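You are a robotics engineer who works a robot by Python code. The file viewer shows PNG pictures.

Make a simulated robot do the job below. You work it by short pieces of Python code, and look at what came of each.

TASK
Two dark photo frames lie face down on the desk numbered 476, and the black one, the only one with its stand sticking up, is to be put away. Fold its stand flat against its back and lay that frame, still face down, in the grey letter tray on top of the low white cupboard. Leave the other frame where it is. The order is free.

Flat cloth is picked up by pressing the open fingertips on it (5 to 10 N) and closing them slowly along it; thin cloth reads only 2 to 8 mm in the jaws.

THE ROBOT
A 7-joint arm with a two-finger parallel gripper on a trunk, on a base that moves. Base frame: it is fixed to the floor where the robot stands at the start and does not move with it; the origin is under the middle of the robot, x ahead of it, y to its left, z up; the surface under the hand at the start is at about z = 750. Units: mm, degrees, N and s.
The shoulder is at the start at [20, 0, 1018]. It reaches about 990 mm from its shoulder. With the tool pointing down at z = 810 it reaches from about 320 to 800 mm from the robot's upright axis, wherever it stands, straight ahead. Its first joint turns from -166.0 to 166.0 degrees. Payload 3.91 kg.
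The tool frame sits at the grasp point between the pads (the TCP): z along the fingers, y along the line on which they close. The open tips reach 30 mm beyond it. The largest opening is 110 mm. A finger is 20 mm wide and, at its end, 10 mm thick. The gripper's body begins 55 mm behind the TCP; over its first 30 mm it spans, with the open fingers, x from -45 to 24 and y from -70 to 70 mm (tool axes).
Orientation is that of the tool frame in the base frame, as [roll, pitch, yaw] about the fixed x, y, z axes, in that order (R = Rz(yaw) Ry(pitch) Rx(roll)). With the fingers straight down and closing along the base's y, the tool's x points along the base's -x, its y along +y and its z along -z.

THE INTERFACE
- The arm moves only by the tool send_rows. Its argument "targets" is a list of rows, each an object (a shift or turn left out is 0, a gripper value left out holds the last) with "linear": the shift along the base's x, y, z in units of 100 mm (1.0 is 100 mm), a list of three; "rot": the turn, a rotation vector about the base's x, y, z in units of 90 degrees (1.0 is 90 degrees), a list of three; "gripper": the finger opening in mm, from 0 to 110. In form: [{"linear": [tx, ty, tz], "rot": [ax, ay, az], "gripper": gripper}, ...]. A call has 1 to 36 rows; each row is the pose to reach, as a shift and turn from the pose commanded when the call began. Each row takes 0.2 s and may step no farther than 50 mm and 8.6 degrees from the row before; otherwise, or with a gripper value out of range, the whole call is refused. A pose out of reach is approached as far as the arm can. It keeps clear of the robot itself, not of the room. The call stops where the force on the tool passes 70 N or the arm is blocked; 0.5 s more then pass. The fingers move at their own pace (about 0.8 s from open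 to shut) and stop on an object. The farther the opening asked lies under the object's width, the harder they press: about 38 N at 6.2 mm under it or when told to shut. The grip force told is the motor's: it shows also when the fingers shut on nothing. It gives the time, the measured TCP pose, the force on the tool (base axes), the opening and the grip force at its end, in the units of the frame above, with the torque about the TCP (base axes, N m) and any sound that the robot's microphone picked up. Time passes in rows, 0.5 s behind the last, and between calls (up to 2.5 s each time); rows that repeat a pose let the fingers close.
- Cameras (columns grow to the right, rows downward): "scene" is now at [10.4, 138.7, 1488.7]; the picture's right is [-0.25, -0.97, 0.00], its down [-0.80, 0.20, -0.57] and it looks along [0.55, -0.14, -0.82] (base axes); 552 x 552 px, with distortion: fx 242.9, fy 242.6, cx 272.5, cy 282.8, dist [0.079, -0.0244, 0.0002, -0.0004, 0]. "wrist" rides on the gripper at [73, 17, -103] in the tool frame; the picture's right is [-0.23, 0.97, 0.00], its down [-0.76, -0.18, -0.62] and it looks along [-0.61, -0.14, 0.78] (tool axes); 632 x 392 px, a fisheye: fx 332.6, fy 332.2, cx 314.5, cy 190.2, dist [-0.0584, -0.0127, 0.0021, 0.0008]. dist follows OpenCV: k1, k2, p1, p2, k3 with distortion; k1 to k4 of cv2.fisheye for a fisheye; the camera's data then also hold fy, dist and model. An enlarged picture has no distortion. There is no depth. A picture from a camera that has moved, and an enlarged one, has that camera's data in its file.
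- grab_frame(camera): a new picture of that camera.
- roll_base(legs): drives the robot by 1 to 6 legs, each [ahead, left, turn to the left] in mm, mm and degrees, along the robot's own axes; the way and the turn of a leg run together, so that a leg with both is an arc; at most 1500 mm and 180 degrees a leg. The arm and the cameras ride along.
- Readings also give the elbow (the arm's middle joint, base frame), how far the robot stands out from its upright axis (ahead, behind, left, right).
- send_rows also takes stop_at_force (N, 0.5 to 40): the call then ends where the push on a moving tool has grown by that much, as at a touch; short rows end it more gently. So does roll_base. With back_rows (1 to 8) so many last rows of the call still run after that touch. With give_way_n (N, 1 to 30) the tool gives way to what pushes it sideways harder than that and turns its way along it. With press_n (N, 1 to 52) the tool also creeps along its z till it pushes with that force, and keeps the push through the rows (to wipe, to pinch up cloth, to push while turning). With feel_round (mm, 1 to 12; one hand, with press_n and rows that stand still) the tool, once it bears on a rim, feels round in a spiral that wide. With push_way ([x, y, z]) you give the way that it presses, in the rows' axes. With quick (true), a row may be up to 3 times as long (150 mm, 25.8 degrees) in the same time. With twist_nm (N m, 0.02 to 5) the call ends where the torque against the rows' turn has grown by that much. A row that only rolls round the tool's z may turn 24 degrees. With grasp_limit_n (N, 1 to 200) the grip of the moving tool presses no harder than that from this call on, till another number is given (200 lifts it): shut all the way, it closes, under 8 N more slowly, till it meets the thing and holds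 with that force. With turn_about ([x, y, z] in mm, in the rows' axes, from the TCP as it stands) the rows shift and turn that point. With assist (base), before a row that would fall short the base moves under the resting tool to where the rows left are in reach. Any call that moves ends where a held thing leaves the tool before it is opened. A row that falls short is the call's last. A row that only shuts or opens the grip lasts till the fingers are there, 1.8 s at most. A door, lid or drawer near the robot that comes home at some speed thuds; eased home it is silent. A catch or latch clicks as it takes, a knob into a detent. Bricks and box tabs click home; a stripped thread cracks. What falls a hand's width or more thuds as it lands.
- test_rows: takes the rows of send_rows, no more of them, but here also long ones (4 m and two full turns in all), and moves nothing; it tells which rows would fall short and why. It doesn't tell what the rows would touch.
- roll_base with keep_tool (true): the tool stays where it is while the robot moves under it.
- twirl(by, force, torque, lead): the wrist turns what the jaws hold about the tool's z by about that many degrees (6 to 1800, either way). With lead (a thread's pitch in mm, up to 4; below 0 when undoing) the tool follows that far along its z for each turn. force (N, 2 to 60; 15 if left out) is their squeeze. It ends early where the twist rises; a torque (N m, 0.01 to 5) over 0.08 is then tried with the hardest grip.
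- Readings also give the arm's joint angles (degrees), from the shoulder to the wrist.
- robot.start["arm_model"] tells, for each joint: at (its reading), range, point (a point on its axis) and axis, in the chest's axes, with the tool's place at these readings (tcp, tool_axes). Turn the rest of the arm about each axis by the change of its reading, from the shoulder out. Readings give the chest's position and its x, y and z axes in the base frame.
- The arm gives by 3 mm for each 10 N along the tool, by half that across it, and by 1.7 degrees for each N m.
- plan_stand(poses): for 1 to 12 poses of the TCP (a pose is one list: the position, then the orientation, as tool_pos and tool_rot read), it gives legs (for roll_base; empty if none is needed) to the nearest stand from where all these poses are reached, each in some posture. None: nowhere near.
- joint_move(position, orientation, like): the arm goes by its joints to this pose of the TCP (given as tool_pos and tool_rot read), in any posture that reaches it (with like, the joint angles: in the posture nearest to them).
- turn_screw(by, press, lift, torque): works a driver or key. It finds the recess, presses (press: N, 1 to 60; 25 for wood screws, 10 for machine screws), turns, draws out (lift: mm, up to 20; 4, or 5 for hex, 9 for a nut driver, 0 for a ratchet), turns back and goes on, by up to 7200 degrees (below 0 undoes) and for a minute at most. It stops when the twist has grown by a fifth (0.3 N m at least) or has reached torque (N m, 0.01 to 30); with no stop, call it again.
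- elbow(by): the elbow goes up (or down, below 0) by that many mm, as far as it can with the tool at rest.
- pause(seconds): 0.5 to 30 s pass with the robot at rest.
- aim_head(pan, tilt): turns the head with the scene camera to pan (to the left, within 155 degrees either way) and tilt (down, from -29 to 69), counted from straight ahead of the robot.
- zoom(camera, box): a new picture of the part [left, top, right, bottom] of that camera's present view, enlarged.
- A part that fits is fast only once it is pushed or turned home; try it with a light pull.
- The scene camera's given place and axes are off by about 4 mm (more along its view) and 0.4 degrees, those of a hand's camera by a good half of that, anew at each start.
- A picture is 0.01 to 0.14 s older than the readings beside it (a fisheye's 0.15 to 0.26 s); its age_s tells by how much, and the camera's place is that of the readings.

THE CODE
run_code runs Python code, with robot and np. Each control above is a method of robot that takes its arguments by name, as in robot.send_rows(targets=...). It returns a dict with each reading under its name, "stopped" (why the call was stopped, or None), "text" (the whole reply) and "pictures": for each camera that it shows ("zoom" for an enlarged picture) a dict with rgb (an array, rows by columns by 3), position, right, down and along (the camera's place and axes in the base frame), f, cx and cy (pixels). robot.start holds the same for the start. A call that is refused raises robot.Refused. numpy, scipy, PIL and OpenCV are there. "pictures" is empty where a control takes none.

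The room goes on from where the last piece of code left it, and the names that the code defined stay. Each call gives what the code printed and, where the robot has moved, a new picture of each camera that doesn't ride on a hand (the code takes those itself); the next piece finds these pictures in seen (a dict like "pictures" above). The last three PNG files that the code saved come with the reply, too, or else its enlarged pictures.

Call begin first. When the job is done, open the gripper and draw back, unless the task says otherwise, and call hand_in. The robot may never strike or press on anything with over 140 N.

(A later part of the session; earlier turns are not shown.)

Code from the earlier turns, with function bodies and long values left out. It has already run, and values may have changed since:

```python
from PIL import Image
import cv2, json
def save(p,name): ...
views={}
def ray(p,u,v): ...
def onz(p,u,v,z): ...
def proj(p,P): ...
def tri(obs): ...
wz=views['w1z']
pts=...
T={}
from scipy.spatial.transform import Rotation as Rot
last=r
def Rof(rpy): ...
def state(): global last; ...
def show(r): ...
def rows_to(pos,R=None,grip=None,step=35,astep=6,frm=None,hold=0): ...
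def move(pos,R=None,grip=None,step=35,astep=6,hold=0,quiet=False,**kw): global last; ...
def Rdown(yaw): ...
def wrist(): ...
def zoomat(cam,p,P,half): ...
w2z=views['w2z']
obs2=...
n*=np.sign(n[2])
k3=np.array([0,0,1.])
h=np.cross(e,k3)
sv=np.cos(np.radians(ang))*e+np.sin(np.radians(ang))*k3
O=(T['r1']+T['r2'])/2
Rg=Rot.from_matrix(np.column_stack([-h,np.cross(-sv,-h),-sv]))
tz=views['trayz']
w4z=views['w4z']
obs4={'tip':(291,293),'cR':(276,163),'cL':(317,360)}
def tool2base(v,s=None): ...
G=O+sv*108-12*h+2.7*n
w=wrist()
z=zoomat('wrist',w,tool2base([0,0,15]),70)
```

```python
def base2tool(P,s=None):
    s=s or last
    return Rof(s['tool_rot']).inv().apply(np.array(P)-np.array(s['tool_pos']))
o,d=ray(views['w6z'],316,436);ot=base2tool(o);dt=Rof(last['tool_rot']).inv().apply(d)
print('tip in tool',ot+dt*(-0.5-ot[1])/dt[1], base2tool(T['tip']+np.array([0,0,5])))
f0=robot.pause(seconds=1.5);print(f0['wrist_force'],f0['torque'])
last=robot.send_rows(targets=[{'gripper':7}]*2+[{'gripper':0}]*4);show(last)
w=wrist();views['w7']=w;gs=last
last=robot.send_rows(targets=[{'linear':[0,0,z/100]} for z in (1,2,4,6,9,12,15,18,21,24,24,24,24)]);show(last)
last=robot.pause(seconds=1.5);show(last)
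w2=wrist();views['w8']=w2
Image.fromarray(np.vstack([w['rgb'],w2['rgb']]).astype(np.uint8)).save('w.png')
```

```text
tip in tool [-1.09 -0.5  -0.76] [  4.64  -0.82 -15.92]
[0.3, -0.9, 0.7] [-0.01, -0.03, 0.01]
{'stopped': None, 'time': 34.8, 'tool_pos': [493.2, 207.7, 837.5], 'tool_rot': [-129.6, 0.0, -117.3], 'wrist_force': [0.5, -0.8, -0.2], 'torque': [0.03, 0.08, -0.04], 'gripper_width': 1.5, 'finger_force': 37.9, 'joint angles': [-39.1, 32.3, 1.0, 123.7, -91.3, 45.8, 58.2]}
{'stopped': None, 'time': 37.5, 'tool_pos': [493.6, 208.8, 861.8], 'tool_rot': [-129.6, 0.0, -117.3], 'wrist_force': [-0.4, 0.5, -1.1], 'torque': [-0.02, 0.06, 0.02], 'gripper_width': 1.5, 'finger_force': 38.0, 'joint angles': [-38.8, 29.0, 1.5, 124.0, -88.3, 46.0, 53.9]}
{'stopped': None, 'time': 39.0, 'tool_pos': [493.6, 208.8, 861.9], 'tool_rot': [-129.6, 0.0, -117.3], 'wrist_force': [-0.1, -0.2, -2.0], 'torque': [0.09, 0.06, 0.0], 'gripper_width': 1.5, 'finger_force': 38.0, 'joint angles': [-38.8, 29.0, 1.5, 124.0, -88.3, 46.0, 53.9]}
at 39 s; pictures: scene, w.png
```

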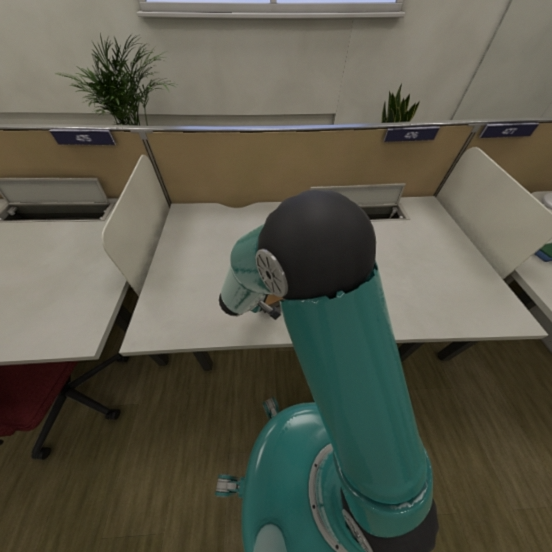

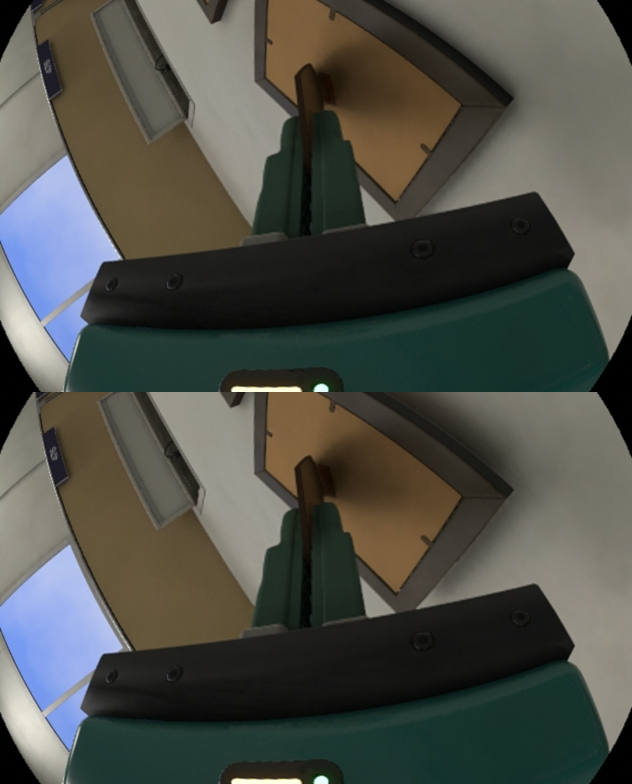

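```python
off=np.array([0,0,4.])
Ft={k:base2tool(T[k]+off,gs) for k in ('A','B','C','D','r1','r2')}
print(Ft)
move(np.array(last['tool_pos'])+[0,0,140],Rg,step=15,hold=2)
c=views['cup']
Rm=Rot.from_euler('z',-7.3,degrees=True)
for nm,u,v,z in[('wheel1',369,389,0),('wheel2',403,428,0),('wheel3',390,372,0),('seat',371,338,470),('seat2',430,385,470),('deskcorner',148,381,748),('desk2 far',202,262,748),('desk2 near',154,369,748),('leg',145,462,0),('leg2',120,527,0),('drawer',195,369,0),('drawer2',205,337,0),('cupL',237,307,0),('cupR',318,304,0)]:
    P=onz(c,u,v,z);print(nm,P,Rm.apply(P))
print(Rm.apply([1,-2630,0]))
w=wrist();save(w,'w.png')
```

```text
{'A': array([-113.41,   43.24,   65.09]), 'B': array([-19.03, -60.38, 191.44]), 'C': array([101.03, -17.78, 132.87]), 'D': array([ 5.58, 86.99, 11.13]), 'r1': array([-19.12,  -0.22, 106.24]), 'r2': array([ -5.11,  -0.  , 106.18])}
{'stopped': None, 'time': 41.6, 'tool_pos': [493.6, 208.3, 1002.0], 'tool_rot': [-129.6, 0.0, -117.3], 'wrist_force': [0.0, -0.5, -1.9], 'torque': [0.03, 0.07, -0.01], 'gripper_width': 1.5, 'finger_force': 38.0, 'joint angles': [-36.3, 12.3, 4.1, 121.5, -70.9, 49.8, 28.3]}
wheel1 [ -745.29 -1337.72     0.  ] [ -909.22 -1232.18     0.  ]
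wheel2 [ -860.43 -1043.17     0.  ] [-986.01 -925.39    0.  ]
wheel3 [ -973.17 -1520.24     0.  ] [-1158.45 -1384.27     0.  ]
seat [ -689.47 -1342.14   470.  ] [ -854.42 -1243.66   470.  ]
seat2 [-865.32 -954.83  470.  ] [-979.63 -837.14  470.  ]
deskcorner [ 471.25 -666.88  748.  ] [ 382.69 -721.35  748.  ]
desk2 far [  673.62 -2064.05   748.  ] [  405.89 -2132.91   748.  ]
desk2 near [ 478.61 -731.02  748.  ] [ 381.84 -785.91  748.  ]
leg [ 697.1  -791.52    0.  ] [ 590.88 -873.68    0.  ]
leg2 [ 670.85 -519.19    0.  ] [ 599.45 -600.22    0.  ]
drawer [  648.19 -1490.93     0.  ] [  453.49 -1561.21     0.  ]
drawer2 [  689.41 -1917.89     0.  ] [  440.13 -1989.95     0.  ]
cupL [  468.09 -2512.24     0.  ] [  145.08 -2551.36     0.  ]
cupR [ -537.83 -2620.8      0.  ] [ -866.48 -2531.21     0.  ]
[ -333.19 -2608.81     0.  ]
at 42 s; pictures: scene, w.png
```

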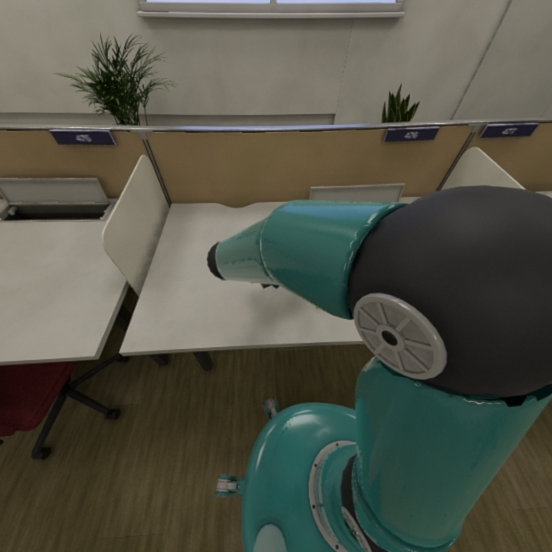

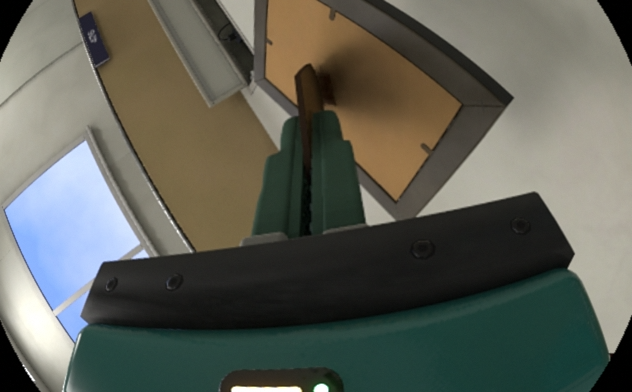

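```python
last=robot.roll_base(legs=[[-248,-32,0]]);show(last);print(last['robot x, y, heading'])
last=robot.roll_base(legs=[[0,0,-82.8]]);show(last);print(last['robot x, y, heading'],last['stands out'])
Rz=lambda a:Rot.from_euler('z',a,degrees=True)
def rob2base(v):
    x,y,hd=last['robot x, y, heading'];return np.array([x,y,0])+Rz(hd).apply(v)
hd=last['robot x, y, heading'][2]
Rc=Rz(hd-32.7)*Rg
rows=rows_to(rob2base([470,0,1010]),Rc,step=15,astep=3);print(robot.test_rows(targets=rows)['text'])
move(rob2base([470,0,1010]),Rc,step=15,astep=3,hold=2)
last=robot.aim_head(pan=0,tilt=40)
w=wrist();save(w,'w.png')
```

```text
{'stopped': None, 'time': 45.9, 'tool_pos': [247.7, 176.2, 1001.2], 'tool_rot': [-129.6, 0.1, -117.2], 'wrist_force': [-0.5, -0.2, -1.4], 'torque': [0.06, 0.09, -0.02], 'gripper_width': 1.5, 'finger_force': 37.9, 'joint angles': [-36.3, 12.2, 4.1, 121.5, -70.9, 49.8, 28.3]}
[-248.2, -30.0, 0.0]
{'stopped': None, 'time': 55.3, 'tool_pos': [20.5, -496.7, 1000.8], 'tool_rot': [-129.7, 0.0, 159.8], 'wrist_force': [-0.2, -0.5, -0.9], 'torque': [0.12, -0.02, -0.01], 'gripper_width': 1.5, 'finger_force': 37.7, 'joint angles': [-36.3, 12.3, 4.1, 121.5, -70.9, 49.8, 28.4]}
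[-244.1, -32.0, -83.4] [525.0, 341.0, 372.0, 368.0]
every row is in reach
{'stopped': None, 'time': 59.0, 'tool_pos': [-188.9, -499.1, 1010.1], 'tool_rot': [-129.7, 0.1, 126.7], 'wrist_force': [0.4, -0.2, -1.5], 'torque': [0.08, -0.08, -0.01], 'gripper_width': 1.5, 'finger_force': 37.8, 'joint angles': [-25.3, 6.3, -5.5, 127.6, -63.5, 57.2, 32.6]}
at 60 s; pictures: scene, w.png
```

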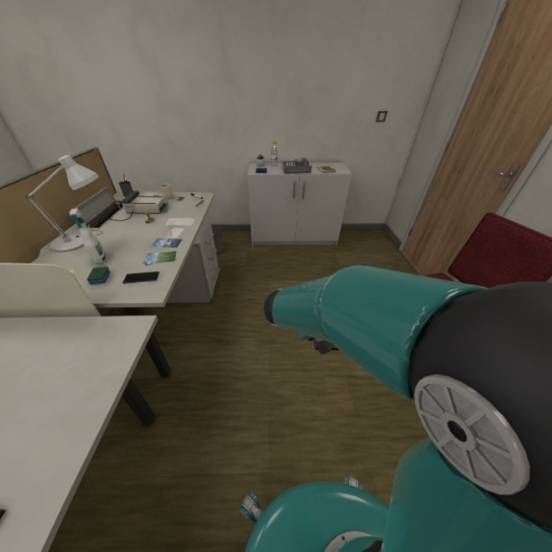

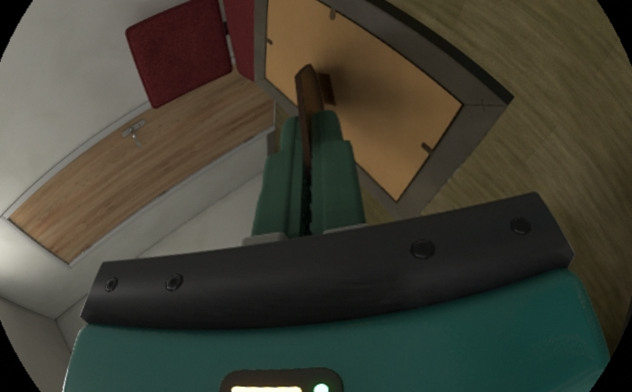

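```python
last=robot.roll_base(legs=[[1400,0,0]]);show(last);print(last['robot x, y, heading'],last['stands out'])
last=robot.aim_head(pan=-5,tilt=35)
p=robot.grab_frame(camera='scene')['pictures']['scene'];views['c2']=p
z=zoomat('scene',p,[1,-2630,830],50);views['c2z']=z;save(z,'z.png')
w=wrist();save(w,'w.png')
```

```text
{'stopped': None, 'time': 96.7, 'tool_pos': [-22.5, -1882.4, 1009.6], 'tool_rot': [-129.7, 0.0, 126.5], 'wrist_force': [-0.4, 0.1, -1.2], 'torque': [0.05, -0.1, -0.01], 'gripper_width': 1.5, 'finger_force': 38.1, 'joint angles': [-25.3, 6.4, -5.4, 127.6, -63.5, 57.2, 32.6]}
[-78.4, -1414.7, -83.1] [493.0, 327.0, 372.0, 373.0]
at 98 s; pictures: scene, z.png, w.png
```

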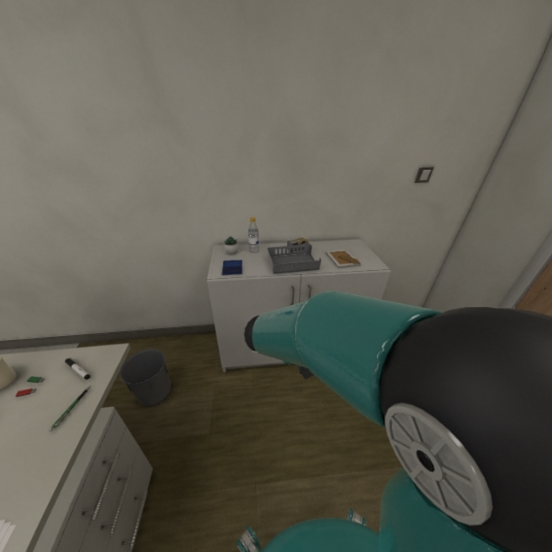

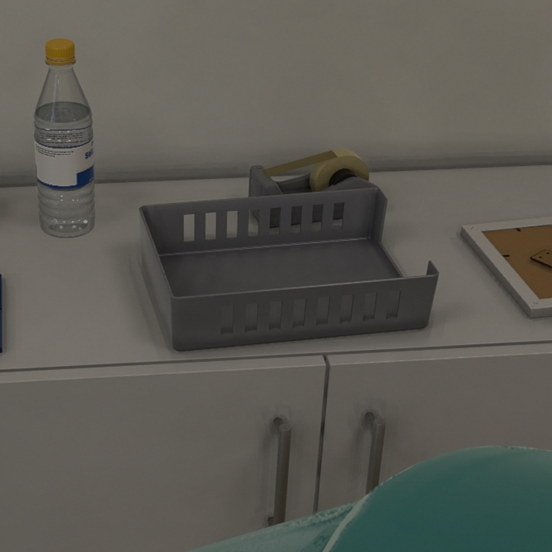

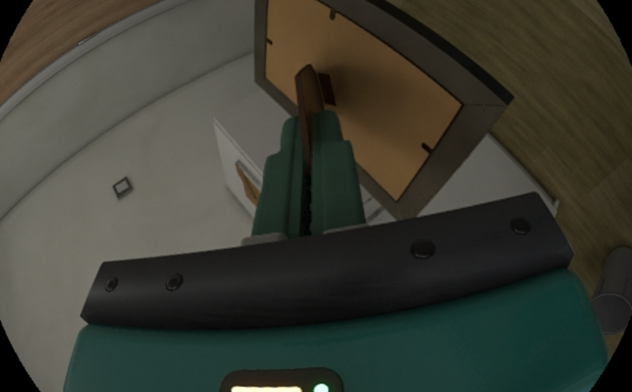

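```python
c2z=views['c2z']
tp={'FL':((125,284),(173,297)),'FR':((454,268),(438,274)),'BR':((402,214),(378,187)),'BL':((91,226),(140,207)),'bFL':((127,360),(175,350)),'bFR':((448,346),(428,326))}
TT={}
for k,(a,b) in tp.items():
    X,er=tri([(tz,*a),(c2z,*b)]);TT[k]=X;print(k,X,er)
print(onz(c2z,0,372,800),onz(c2z,551,343,800))
hd=last['robot x, y, heading'][2]
Rc=Rz(hd-32.7-20)*Rg
rows=rows_to(rob2base([430,-230,1030]),Rc,step=15,astep=3);print(robot.test_rows(targets=rows)['text'])
move(rob2base([430,-230,1030]),Rc,step=15,astep=3,hold=2)
```

```text
FL [  110.22 -2556.55   848.42] [3.9, 3.9]
FR [ -151.34 -2597.03   854.56] [3.8, 3.8]
BR [ -112.33 -2803.08   848.34] [3.6, 3.6]
BL [  151.57 -2750.09   847.31] [3.3, 3.3]
bFL [  108.84 -2558.1    786.03] [4.5, 4.5]
bFR [ -149.33 -2606.78   787.82] [4.5, 4.5]
[  270.32 -2493.34   800.  ] [ -267.88 -2562.44   800.  ]
every row is in reach
{'stopped': None, 'time': 101.6, 'tool_pos': [-254.8, -1869.7, 1030.6], 'tool_rot': [-129.5, 0.1, 106.8], 'wrist_force': [0.3, 0.1, -3.0], 'torque': [0.03, -0.11, -0.05], 'gripper_width': 1.5, 'finger_force': 38.3, 'joint angles': [-8.4, 3.4, -19.9, 127.9, -66.7, 50.1, 25.1]}
at 102 s; pictures: scene
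```

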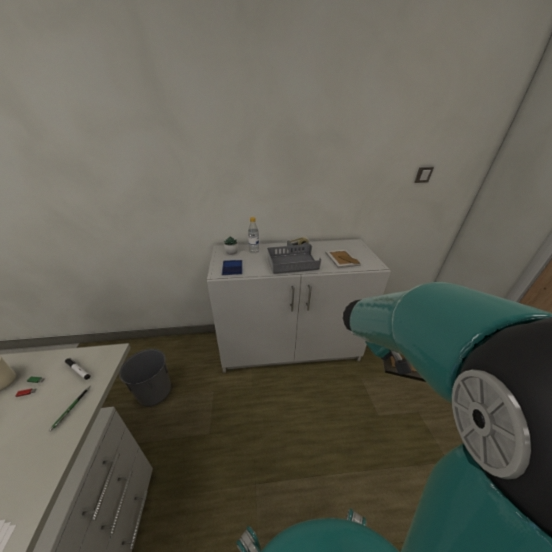

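```python
last=robot.roll_base(legs=[[650,0,0]]);show(last);print(last['robot x, y, heading'],last['stands out'])
last=robot.aim_head(pan=-12,tilt=48)
p=robot.grab_frame(camera='scene')['pictures']['scene'];views['c3']=p
z=zoomat('scene',p,[0,-2677,820],55);views['c3z']=z;save(z,'z.png')
w=wrist();save(w,'w.png')
```

```text
{'stopped': None, 'time': 110.6, 'tool_pos': [-176.1, -2511.8, 1030.3], 'tool_rot': [-129.5, 0.1, 106.8], 'wrist_force': [0.2, -0.1, -2.2], 'torque': [0.05, -0.09, -0.03], 'gripper_width': 1.5, 'finger_force': 37.8, 'joint angles': [-8.4, 3.5, -19.9, 127.9, -66.7, 50.1, 25.2]}
[5.0, -2054.8, -83.2] [468.0, 331.0, 373.0, 370.0]
at 112 s; pictures: scene, z.png, w.png
```

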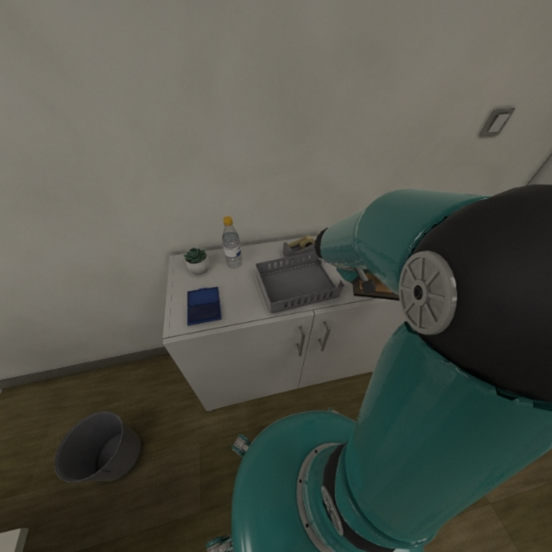

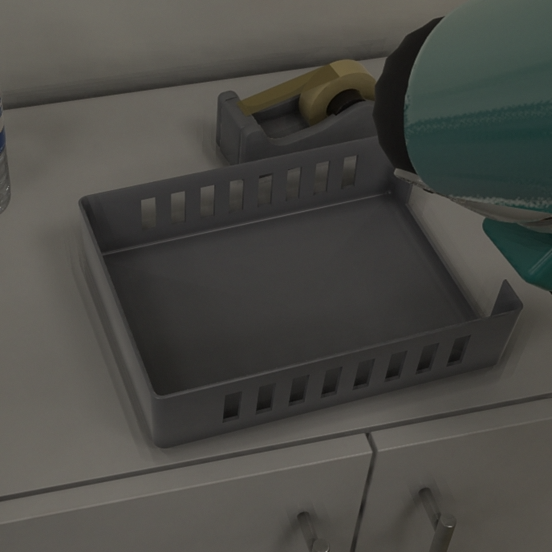

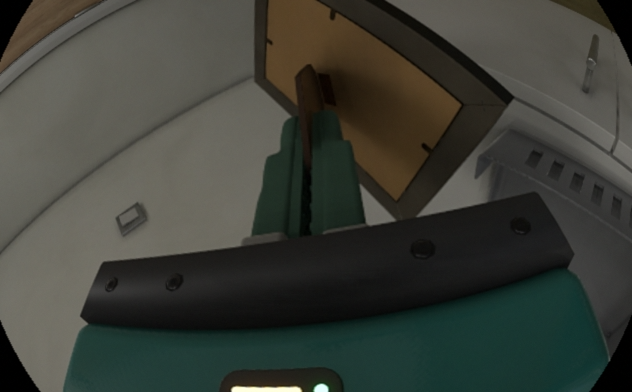

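```python
c3z=views['c3z']
tp3={'FL':(156,398),'FR':(524,308),'BL':(79,199),'bFL':(160,447),'bFR':(499,363)}
for k,uv in tp3.items():
    X,er=tri([(c2z,*tp[k][1]),(c3z,*uv)]);X3,er3=tri([(tz,*tp[k][0]),(c2z,*tp[k][1]),(c3z,*uv)]);TT[k]=X;print(k,X,er,X3,er3)
for Hh in(845,850,855):
    q=[onz(c3z,*tp3[k],Hh) for k in('FL','FR','BL')];print(Hh,q,np.linalg.norm(q[1]-q[0]),np.linalg.norm(q[2]-q[0]),np.degrees(np.arctan2(*(q[1]-q[0])[[1,0]])),np.degrees(np.arctan2(*(q[2]-q[0])[[1,0]])))
print('floor',[onz(c3z,u,v,792) for u,v in[(104,254),(389,192),(474,320)]])
print('bottle',onz(views['c3'],235,264,788))
w=wrist();views['w9']=w
z=robot.zoom(camera='wrist',box=[440,70,632,262])['pictures']['zoom'];views['w9z']=z;save(z,'z.png')
```

```text
FL [  104.94 -2540.73   858.62] [1.0, 1.0] [  107.67 -2545.55   852.94] [6.0, 2.7, 4.1]
FR [ -155.87 -2595.15   858.63] [1.9, 1.9] [ -153.39 -2595.59   856.44] [6.3, 1.2, 5.1]
BL [  146.81 -2738.83   853.54] [0.8, 0.8] [  149.41 -2742.82   849.98] [5.1, 2.0, 3.4]
bFL [  102.5  -2546.09   794.85] [1.5, 1.5] [  105.87 -2549.8    789.88] [7.2, 2.6, 5.2]
bFR [ -152.28 -2596.83   796.66] [1.0, 1.0] [ -150.69 -2600.04   791.56] [6.8, 2.7, 4.5]
845 [array([  103.12, -2551.25,   845.  ]), array([ -164.37, -2607.65,   845.  ]), array([  146.08, -2748.04,   845.  ])] 273.3782635405462 201.42536781561077 -168.09213087847726 -77.686202081068
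850 [array([  103.42, -2547.47,   850.  ]), array([ -162.03, -2603.45,   850.  ]), array([  146.05, -2742.76,   850.  ])] 271.2856558894397 199.88353248328036 -168.0921308784773 -77.68620208106798
855 [array([  103.72, -2543.7 ,   855.  ]), array([ -159.68, -2599.24,   855.  ]), array([  146.02, -2737.47,   855.  ])] 269.19304823833323 198.34169715095038 -168.09213087847732 -77.68620208106799
floor [array([  129.22, -2738.53,   792.  ]), array([ -113.29, -2789.33,   792.  ]), array([ -147.78, -2643.72,   792.  ])]
bottle [  232.9  -2814.47   788.  ]
at 112 s; pictures: z.png
```

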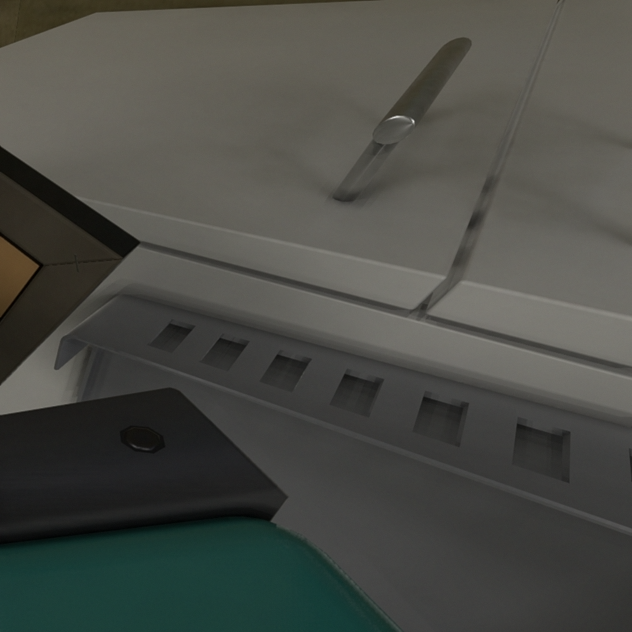

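```python
print(tri([(c3z,524,308),(views['w9z'],67,336)]),tri([(c3z,499,363),(views['w9z'],122,294)]))
la=(T['B']+T['C']-T['A']-T['D']);la_h=np.degrees(np.arctan2(la[1],la[0]));print('long axis at pick',la_h)
Rp=Rz(-168.1-la_h)*Rg
cen_t=np.mean([Ft[k] for k in 'ABCD'],0)
tc=np.array([-8,-2668.5,0])
def tcp_for(c,ztop,R): return np.array([c[0],c[1],ztop])-R.apply(cen_t)
P1=tcp_for(tc,945,Rp);print(P1,Rp.as_euler('xyz',degrees=True),tcp_for(tc,811,Rp))
print(robot.test_rows(targets=rows_to(P1,Rp,step=15,astep=3))['text'])
move(P1,Rp,step=12,astep=3,hold=2)
state();show(last)
print([tool2base(Ft[k]) for k in 'ABCD'])
w=wrist();views['w10']=w;save(w,'w.png')
p=robot.grab_frame(camera='scene')['pictures']['scene'];views['c4']=p
z=zoomat('scene',p,[0,-2677,860],65);views['c4z']=z;save(z,'z.png')
```

```text
(array([ -158.15, -2598.08,   859.57]), [2.1, 2.1]) (array([ -156.  , -2604.38,   789.99]), [1.6, 1.6])
long axis at pick -57.66784589634665
[   38.62 -2617.44  1018.87] [-129.61    0.    132.24] [   38.62 -2617.44   884.87]
every row is in reach
{'stopped': None, 'time': 116.3, 'tool_pos': [40.1, -2617.8, 1020.0], 'tool_rot': [-129.6, 0.1, 132.3], 'wrist_force': [-0.8, 0.8, -2.3], 'torque': [0.07, -0.06, -0.01], 'gripper_width': 1.5, 'finger_force': 38.0, 'joint angles': [-19.4, 13.8, -7.6, 116.3, -65.8, 48.8, 22.7]}
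{'stopped': None, 'time': 116.8, 'tool_pos': [39.8, -2617.8, 1020.1], 'tool_rot': [-129.6, 0.1, 132.3], 'wrist_force': [-0.2, -0.6, -1.3], 'torque': [0.07, -0.11, 0.03], 'gripper_width': 1.5, 'finger_force': 38.1, 'joint angles': [-19.4, 13.8, -7.6, 116.4, -65.8, 48.8, 22.7]}
[array([   99.51, -2716.99,   945.49]), array([  -84.87, -2757.14,   944.63]), array([ -112.21, -2619.69,   948.93]), array([   70.8 , -2582.22,   945.97])]
at 117 s; pictures: scene, w.png, z.png
```

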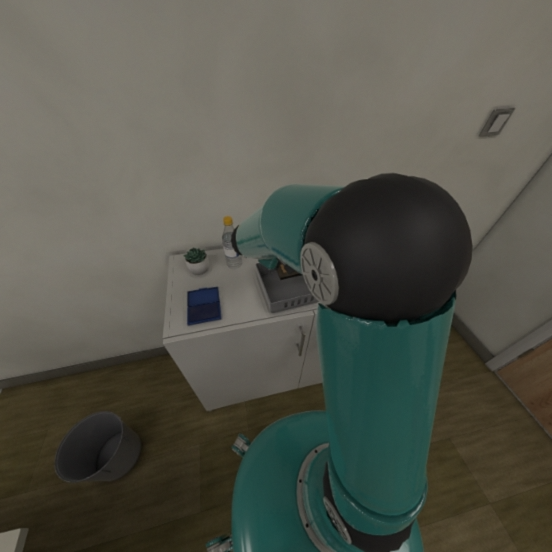

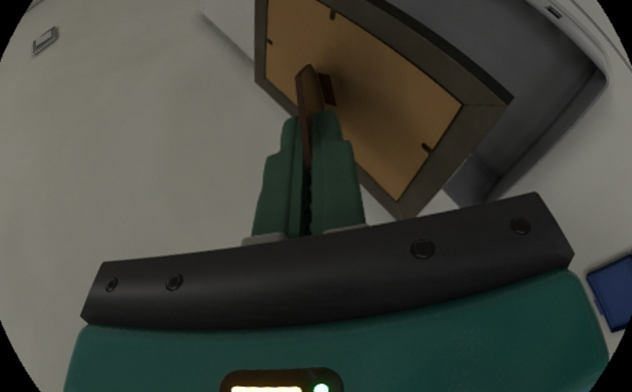

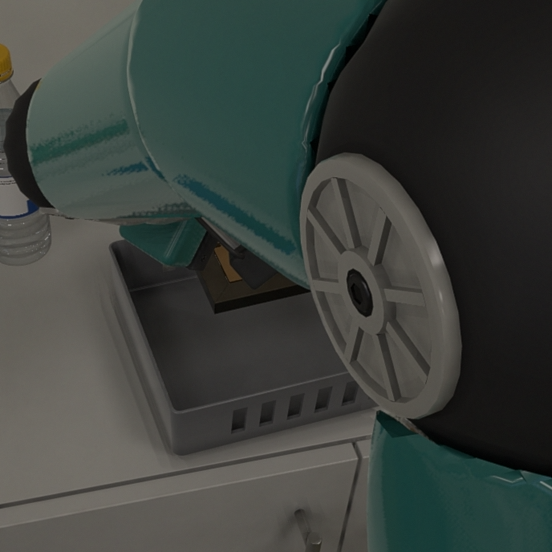

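```python
move([38.6,-2617.4,958],Rp,step=10,hold=2,stop_at_force=3)
w=wrist();views['w11']=w
im=np.ascontiguousarray(w['rgb']).astype(np.uint8).copy()
FL,FR,BL=np.array([103.7,-2543.7,856]),np.array([-159.7,-2599.2,856]),np.array([146,-2737.5,856]);BR=FR+BL-FL
rim=[FL,FR,BR,BL]
def drawpoly(im,p,Q,col,sc=1):
    for i in range(len(Q)):
        for t in np.linspace(0,1,25):
            u,v=proj(p,Q[i]*(1-t)+Q[(i+1)%len(Q)]*t)[0]*sc
            if abs(u)<5000 and abs(v)<5000: cv2.circle(im,(int(round(u)),int(round(v))),1,col,-1)
im=cv2.resize(im,None,fx=2,fy=2)
drawpoly(im,w,rim,(255,0,0),2);drawpoly(im,w,[tool2base(Ft[k]) for k in 'ABCD'],(0,255,0),2)
Image.fromarray(im).save('w.png')
```

```text
{'stopped': None, 'time': 119.9, 'tool_pos': [37.9, -2616.1, 956.5], 'tool_rot': [-129.6, 0.1, 132.3], 'wrist_force': [-0.5, 0.7, -1.6], 'torque': [0.11, -0.12, 0.05], 'gripper_width': 1.5, 'finger_force': 37.9, 'joint angles': [-20.1, 19.8, -8.7, 119.1, -72.4, 44.9, 33.4]}
at 120 s; pictures: scene, w.png
```

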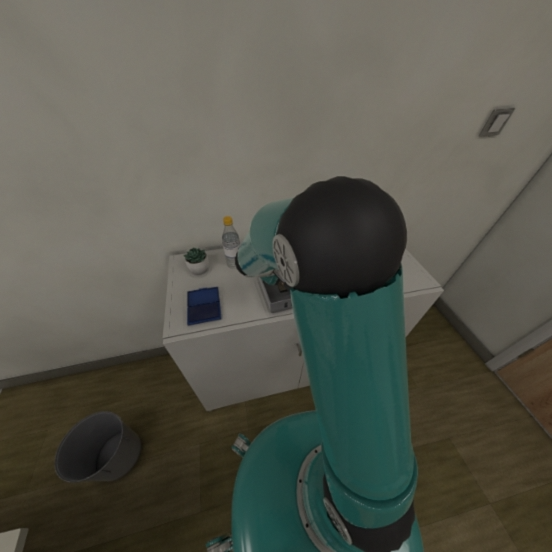

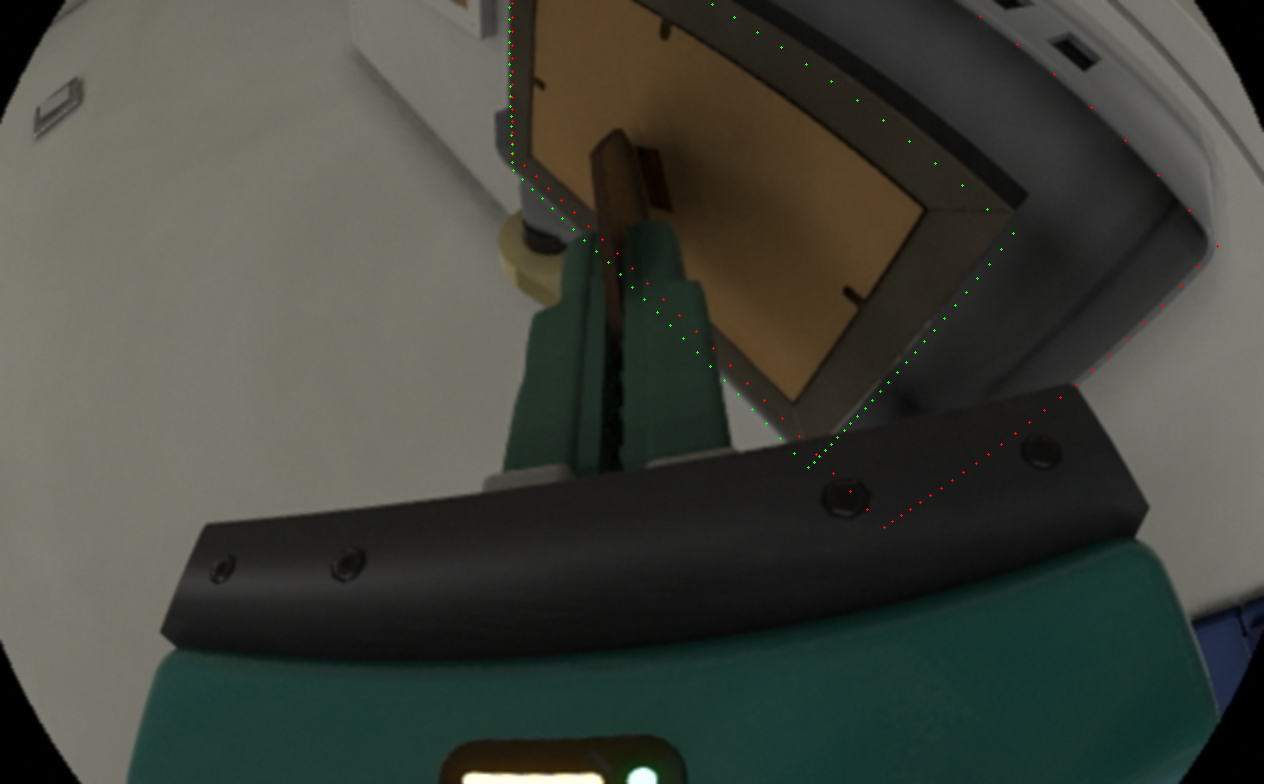

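```python
move([38.6,-2617.4,900],Rp,step=8,hold=2,stop_at_force=2.5)
w=wrist();views['w12']=w
im=cv2.resize(np.ascontiguousarray(w['rgb']).astype(np.uint8),None,fx=2,fy=2)
drawpoly(im,w,rim,(255,0,0),2)
Image.fromarray(im).save('w.png')
p=robot.grab_frame(camera='scene')['pictures']['scene']
z=zoomat('scene',p,[80,-2600,860],40);save(z,'z.png')
```

```text
{'stopped': None, 'time': 122.7, 'tool_pos': [39.3, -2617.1, 900.5], 'tool_rot': [-129.8, -0.3, 132.2], 'wrist_force': [0.2, -0.9, -1.7], 'torque': [0.08, -0.11, 0.0], 'gripper_width': 1.5, 'finger_force': 37.8, 'joint angles': [-20.9, 26.7, -9.7, 119.5, -78.0, 42.4, 42.7]}
at 123 s; pictures: scene, w.png, z.png
```

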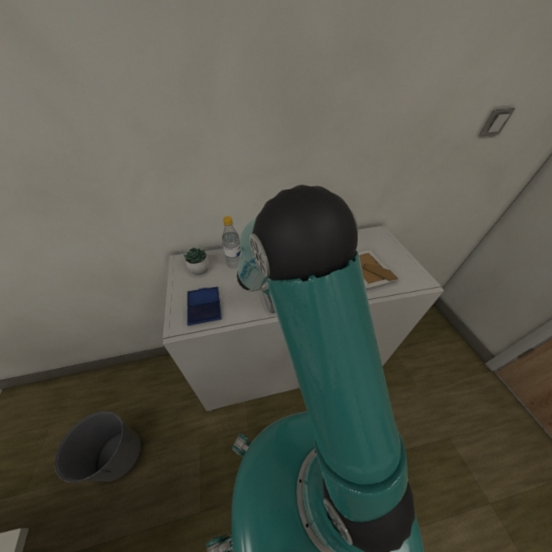

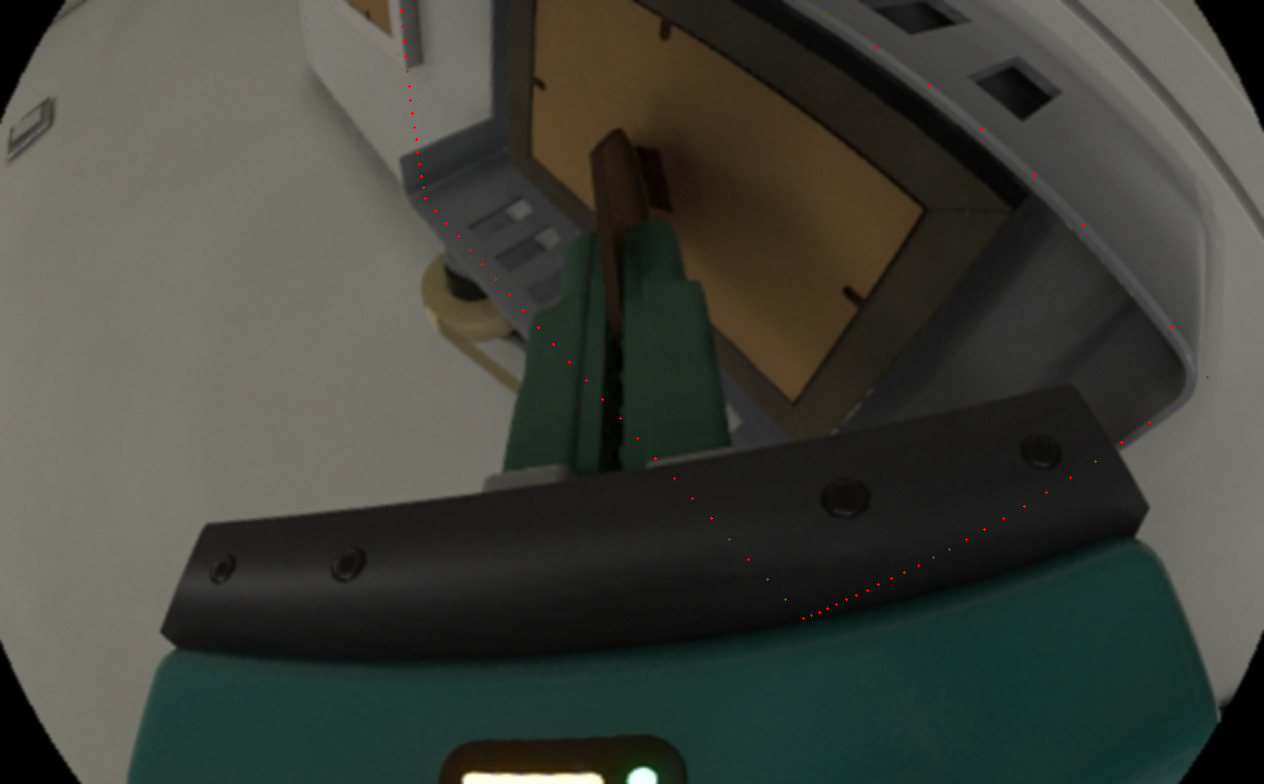

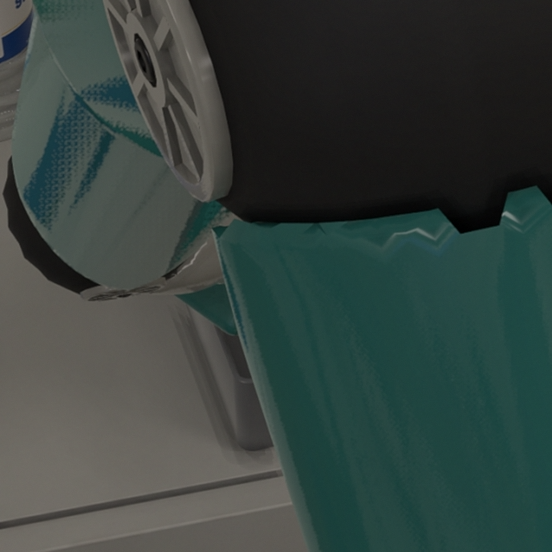

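```python
b=robot.pause(seconds=2);print(b['wrist_force'],b['torque']);last=b
last=robot.send_rows(targets=[{'linear':[0,0,-0.008*i]} for i in range(1,33)],stop_at_force=2.0);show(last)
last=robot.pause(seconds=2);show(last)
w=wrist();views['w13']=w
Image.fromarray(cv2.resize(np.ascontiguousarray(w['rgb']).astype(np.uint8),None,fx=2,fy=2)).save('w.png')
```

```text
[-0.4, -0.4, -1.0] [0.08, -0.09, 0.03]
{'stopped': "stopped in row 14: the force on the tool changed by as much as was asked; the commanded pose now lies on the row's line, as far along as the tool got", 'time': 128.1, 'tool_pos': [39.1, -2617.2, 890.3], 'tool_rot': [-129.4, -0.3, 132.2], 'wrist_force': [-0.1, 0.1, -0.7], 'torque': [-0.01, -0.07, 0.0], 'gripper_width': 1.5, 'finger_force': 37.7, 'joint angles': [-21.1, 27.9, -9.9, 119.5, -79.3, 42.0, 44.6]}
{'stopped': None, 'time': 130.1, 'tool_pos': [39.2, -2617.3, 890.3], 'tool_rot': [-129.4, -0.2, 132.2], 'wrist_force': [-0.6, -0.7, -0.8], 'torque': [-0.02, -0.02, -0.01], 'gripper_width': 1.5, 'finger_force': 38.1, 'joint angles': [-21.2, 27.9, -9.9, 119.5, -79.3, 42.0, 44.7]}
at 130 s; pictures: scene, w.png
```

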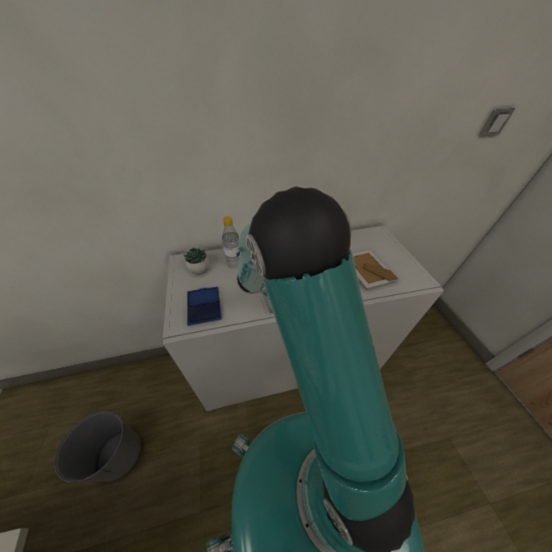

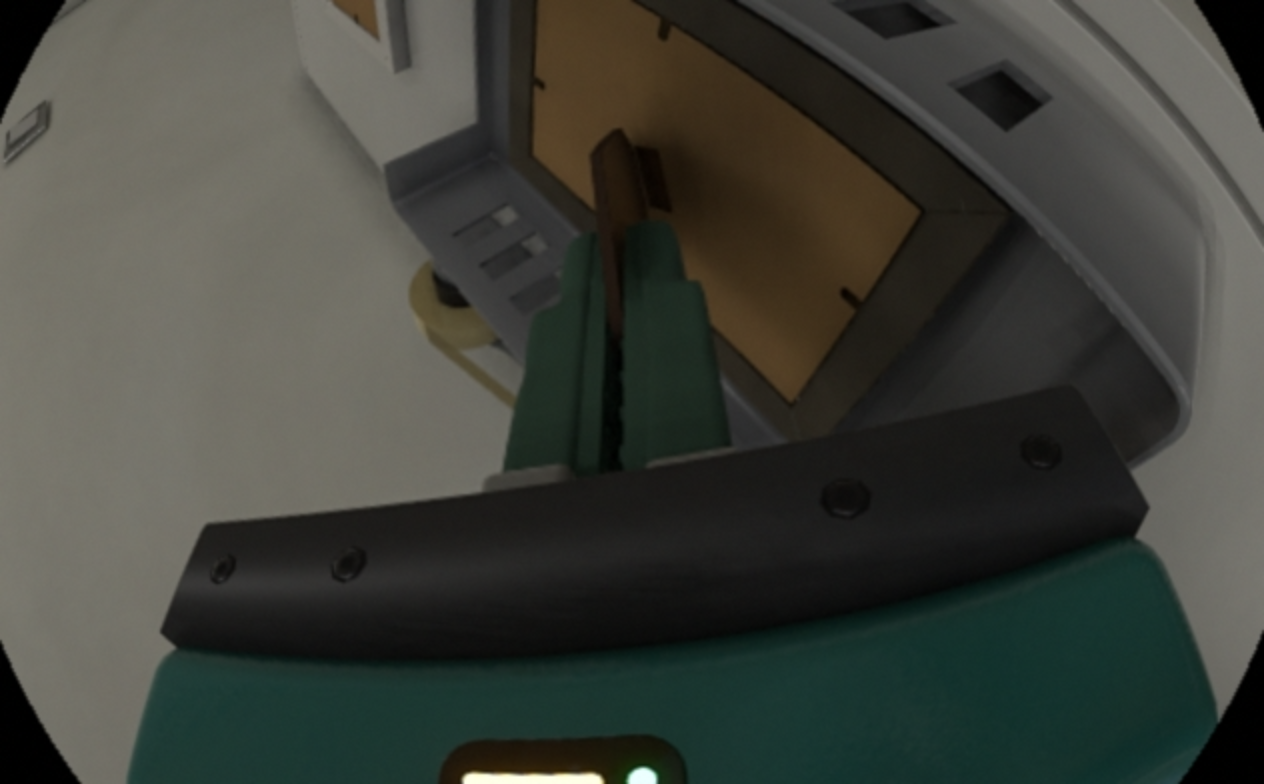

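```python
last=robot.send_rows(targets=[{'linear':[0,0,-0.006]}]*5);show(last)
ps=last
last=robot.send_rows(targets=[{'gripper':8}]*3+[{'gripper':16}]*2+[{'gripper':26}]*3);show(last)
w=wrist()
zt=Rof(last['tool_rot']).apply([0,0,1])
move(np.array(last['tool_pos'])-zt*75,None,step=8,hold=2,stop_at_force=4)
w2=wrist();views['w14']=w2
Image.fromarray(np.vstack([w['rgb'],w2['rgb']]).astype(np.uint8)).save('w.png')
```

```text
{'stopped': None, 'time': 131.2, 'tool_pos': [39.2, -2617.3, 890.3], 'tool_rot': [-129.4, -0.2, 132.2], 'wrist_force': [0.3, 0.1, -0.4], 'torque': [-0.04, -0.04, -0.01], 'gripper_width': 1.5, 'finger_force': 38.6, 'joint angles': [-21.2, 27.9, -9.9, 119.5, -79.3, 42.0, 44.7]}
{'stopped': None, 'time': 133.6, 'tool_pos': [39.4, -2618.2, 888.9], 'tool_rot': [-129.4, -0.3, 132.2], 'wrist_force': [-0.3, 0.1, -0.1], 'torque': [0.03, 0.0, -0.03], 'gripper_width': 26.2, 'finger_force': 0.1, 'joint angles': [-21.2, 28.0, -9.9, 119.5, -79.4, 42.0, 44.8]}
{'stopped': None, 'time': 137.2, 'tool_pos': [81.3, -2579.6, 939.2], 'tool_rot': [-129.4, -0.3, 132.2], 'wrist_force': [-0.6, -0.3, 0.7], 'torque': [0.0, 0.01, -0.01], 'gripper_width': 26.2, 'finger_force': 0.1, 'joint angles': [-25.1, 20.0, -6.4, 122.5, -71.8, 48.9, 39.8]}
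at 137 s; pictures: scene, w.png
```

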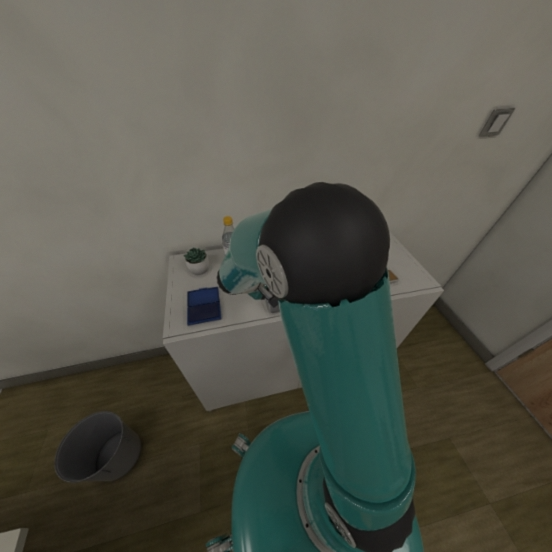

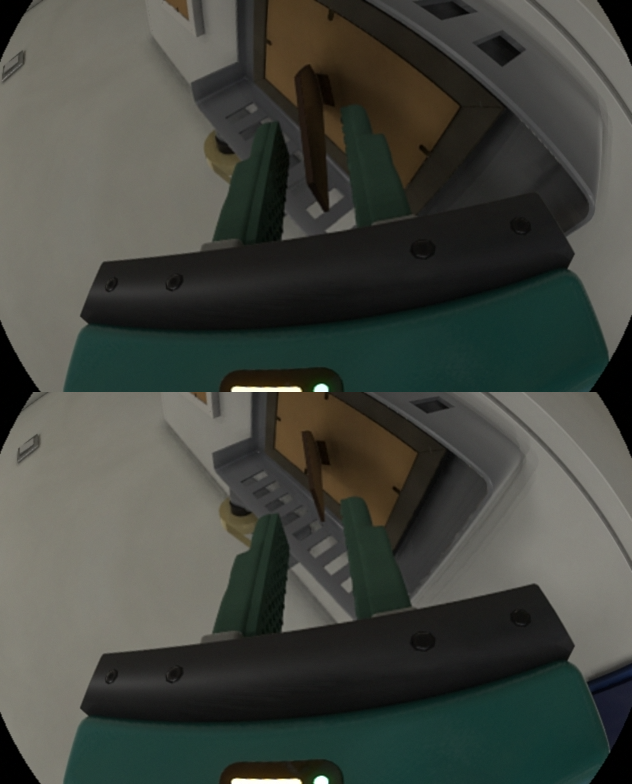

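```python
Fp={k:tool2base(Ft[k],ps) for k in Ft};print(Fp)
Rps=Rof(ps['tool_rot']);xt=Rps.apply([1,0,0]);xt[2]=0;xt/=np.linalg.norm(xt)
h2=-xt;e2=np.cross(k3,h2);print(h2,e2)
Rd=Rot.from_matrix(np.column_stack([xt,np.cross(-k3,xt),-k3]))
O2=(Fp['r1']+Fp['r2'])/2
move(np.array(last['tool_pos'])+[0,0,70],None,step=25)
Pv=O2+e2*45-12*h2;Pv[2]=1010
print(robot.test_rows(targets=rows_to(Pv,Rd))['text'])
move(Pv,Rd,grip=100,hold=2,step=20,astep=5)
state()
w=wrist();views['w15']=w;save(w,'w.png')
z=zoomat('wrist',w,O2+e2*20,125);views['w15z']=z;save(z,'z.png')
for k in Fp:print(k,proj(z,Fp[k]))
```

```text
{'A': array([   98.28, -2716.47,   815.18]), 'B': array([  -86.18, -2756.31,   815.38]), 'C': array([ -113.25, -2618.82,   820.06]), 'D': array([   69.81, -2581.66,   816.03]), 'r1': array([   -9.03, -2686.53,   822.97]), 'r2': array([  -18.31, -2676.03,   822.89])}
[ 0.67 -0.74 -0.  ] [ 0.74  0.67 -0.  ]
{'stopped': None, 'time': 138.3, 'tool_pos': [81.5, -2579.8, 1007.6], 'tool_rot': [-129.6, -0.1, 132.2], 'wrist_force': [0.1, -0.3, 0.5], 'torque': [0.01, 0.02, 0.0], 'gripper_width': 26.2, 'finger_force': 0.1, 'joint angles': [-24.3, 12.4, -5.3, 120.1, -65.2, 53.3, 28.2]}
every row is in reach
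{'stopped': None, 'time': 141.3, 'tool_pos': [10.6, -2641.8, 1010.9], 'tool_rot': [-179.9, 0.0, 132.4], 'wrist_force': [0.5, -0.2, -0.6], 'torque': [0.0, -0.04, -0.02], 'gripper_width': 99.5, 'finger_force': 0.2, 'joint angles': [6.9, 23.3, 1.2, 92.0, -0.6, 64.7, -41.0]}
A [[466.06 414.67]]
B [[ 90.9  314.49]]
C [[101.72 -52.61]]
D [[591.12 131.92]]
r1 [[299.71 270.97]]
r2 [[289.91 239.08]]
at 142 s; pictures: scene, w.png, z.png
```

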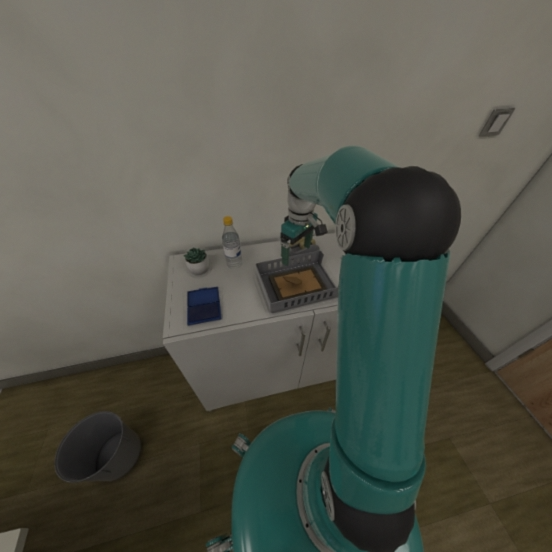

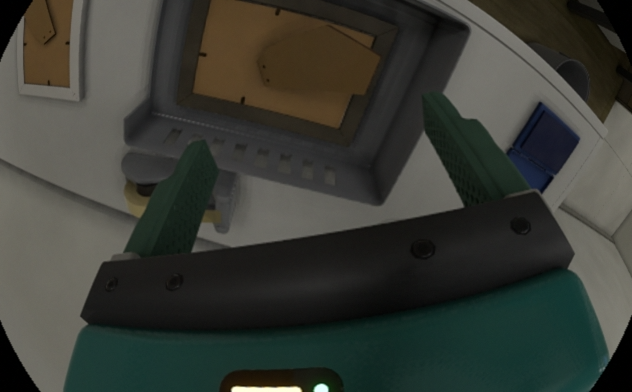

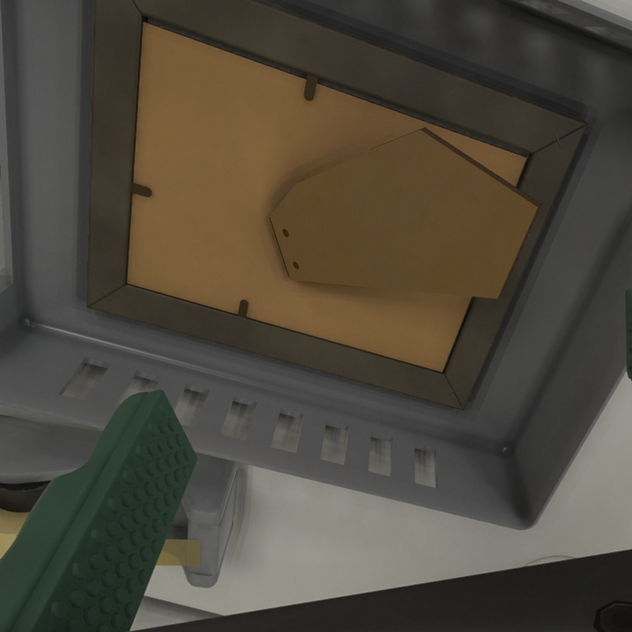

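```python
Hh=O2-4*e2-12*h2;Hh[2]=819.5
def arc(th,r=85):
    t=np.radians(th);return Hh+e2*(r*np.cos(t)-9)+k3*(r*np.sin(t)+30)
move(None,None,grip=0,hold=5,quiet=True)
move(arc(50),Rd,hold=2,step=15,stop_at_force=4)
def arcrows(ths):
    p0=np.array(last['tool_pos'])
    return [{'linear':list(map(float,(arc(t)-p0)/100))} for t in ths]
w0=wrist()
last=robot.send_rows(targets=arcrows(np.arange(49,14,-1.2)),stop_at_force=6);show(last)
last=robot.pause(seconds=1);show(last)
w=wrist()
Image.fromarray(np.vstack([w0['rgb'],w['rgb']]).astype(np.uint8)).save('w.png')
```

```text
{'stopped': None, 'time': 148.2, 'tool_pos': [9.2, -2643.5, 914.0], 'tool_rot': [-179.9, 0.0, 132.4], 'wrist_force': [-0.5, 0.4, -0.3], 'torque': [-0.02, 0.01, -0.01], 'gripper_width': 0.3, 'finger_force': 29.6, 'joint angles': [7.0, 29.8, 1.2, 97.1, -0.9, 53.1, -41.0]}
{'stopped': None, 'time': 154.6, 'tool_pos': [30.4, -2625.5, 871.1], 'tool_rot': [-179.9, 0.0, 132.4], 'wrist_force': [0.0, 0.2, -0.3], 'torque': [-0.02, -0.01, 0.0], 'gripper_width': 0.3, 'finger_force': 29.3, 'joint angles': [5.1, 31.3, 1.5, 102.0, -1.2, 46.7, -38.5]}
{'stopped': None, 'time': 155.6, 'tool_pos': [30.3, -2625.7, 871.1], 'tool_rot': [-179.9, 0.0, 132.4], 'wrist_force': [-0.1, -0.7, -0.8], 'torque': [-0.01, 0.0, -0.01], 'gripper_width': 0.3, 'finger_force': 29.4, 'joint angles': [5.1, 31.3, 1.5, 102.0, -1.2, 46.7, -38.5]}
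at 156 s; pictures: scene, w.png
```

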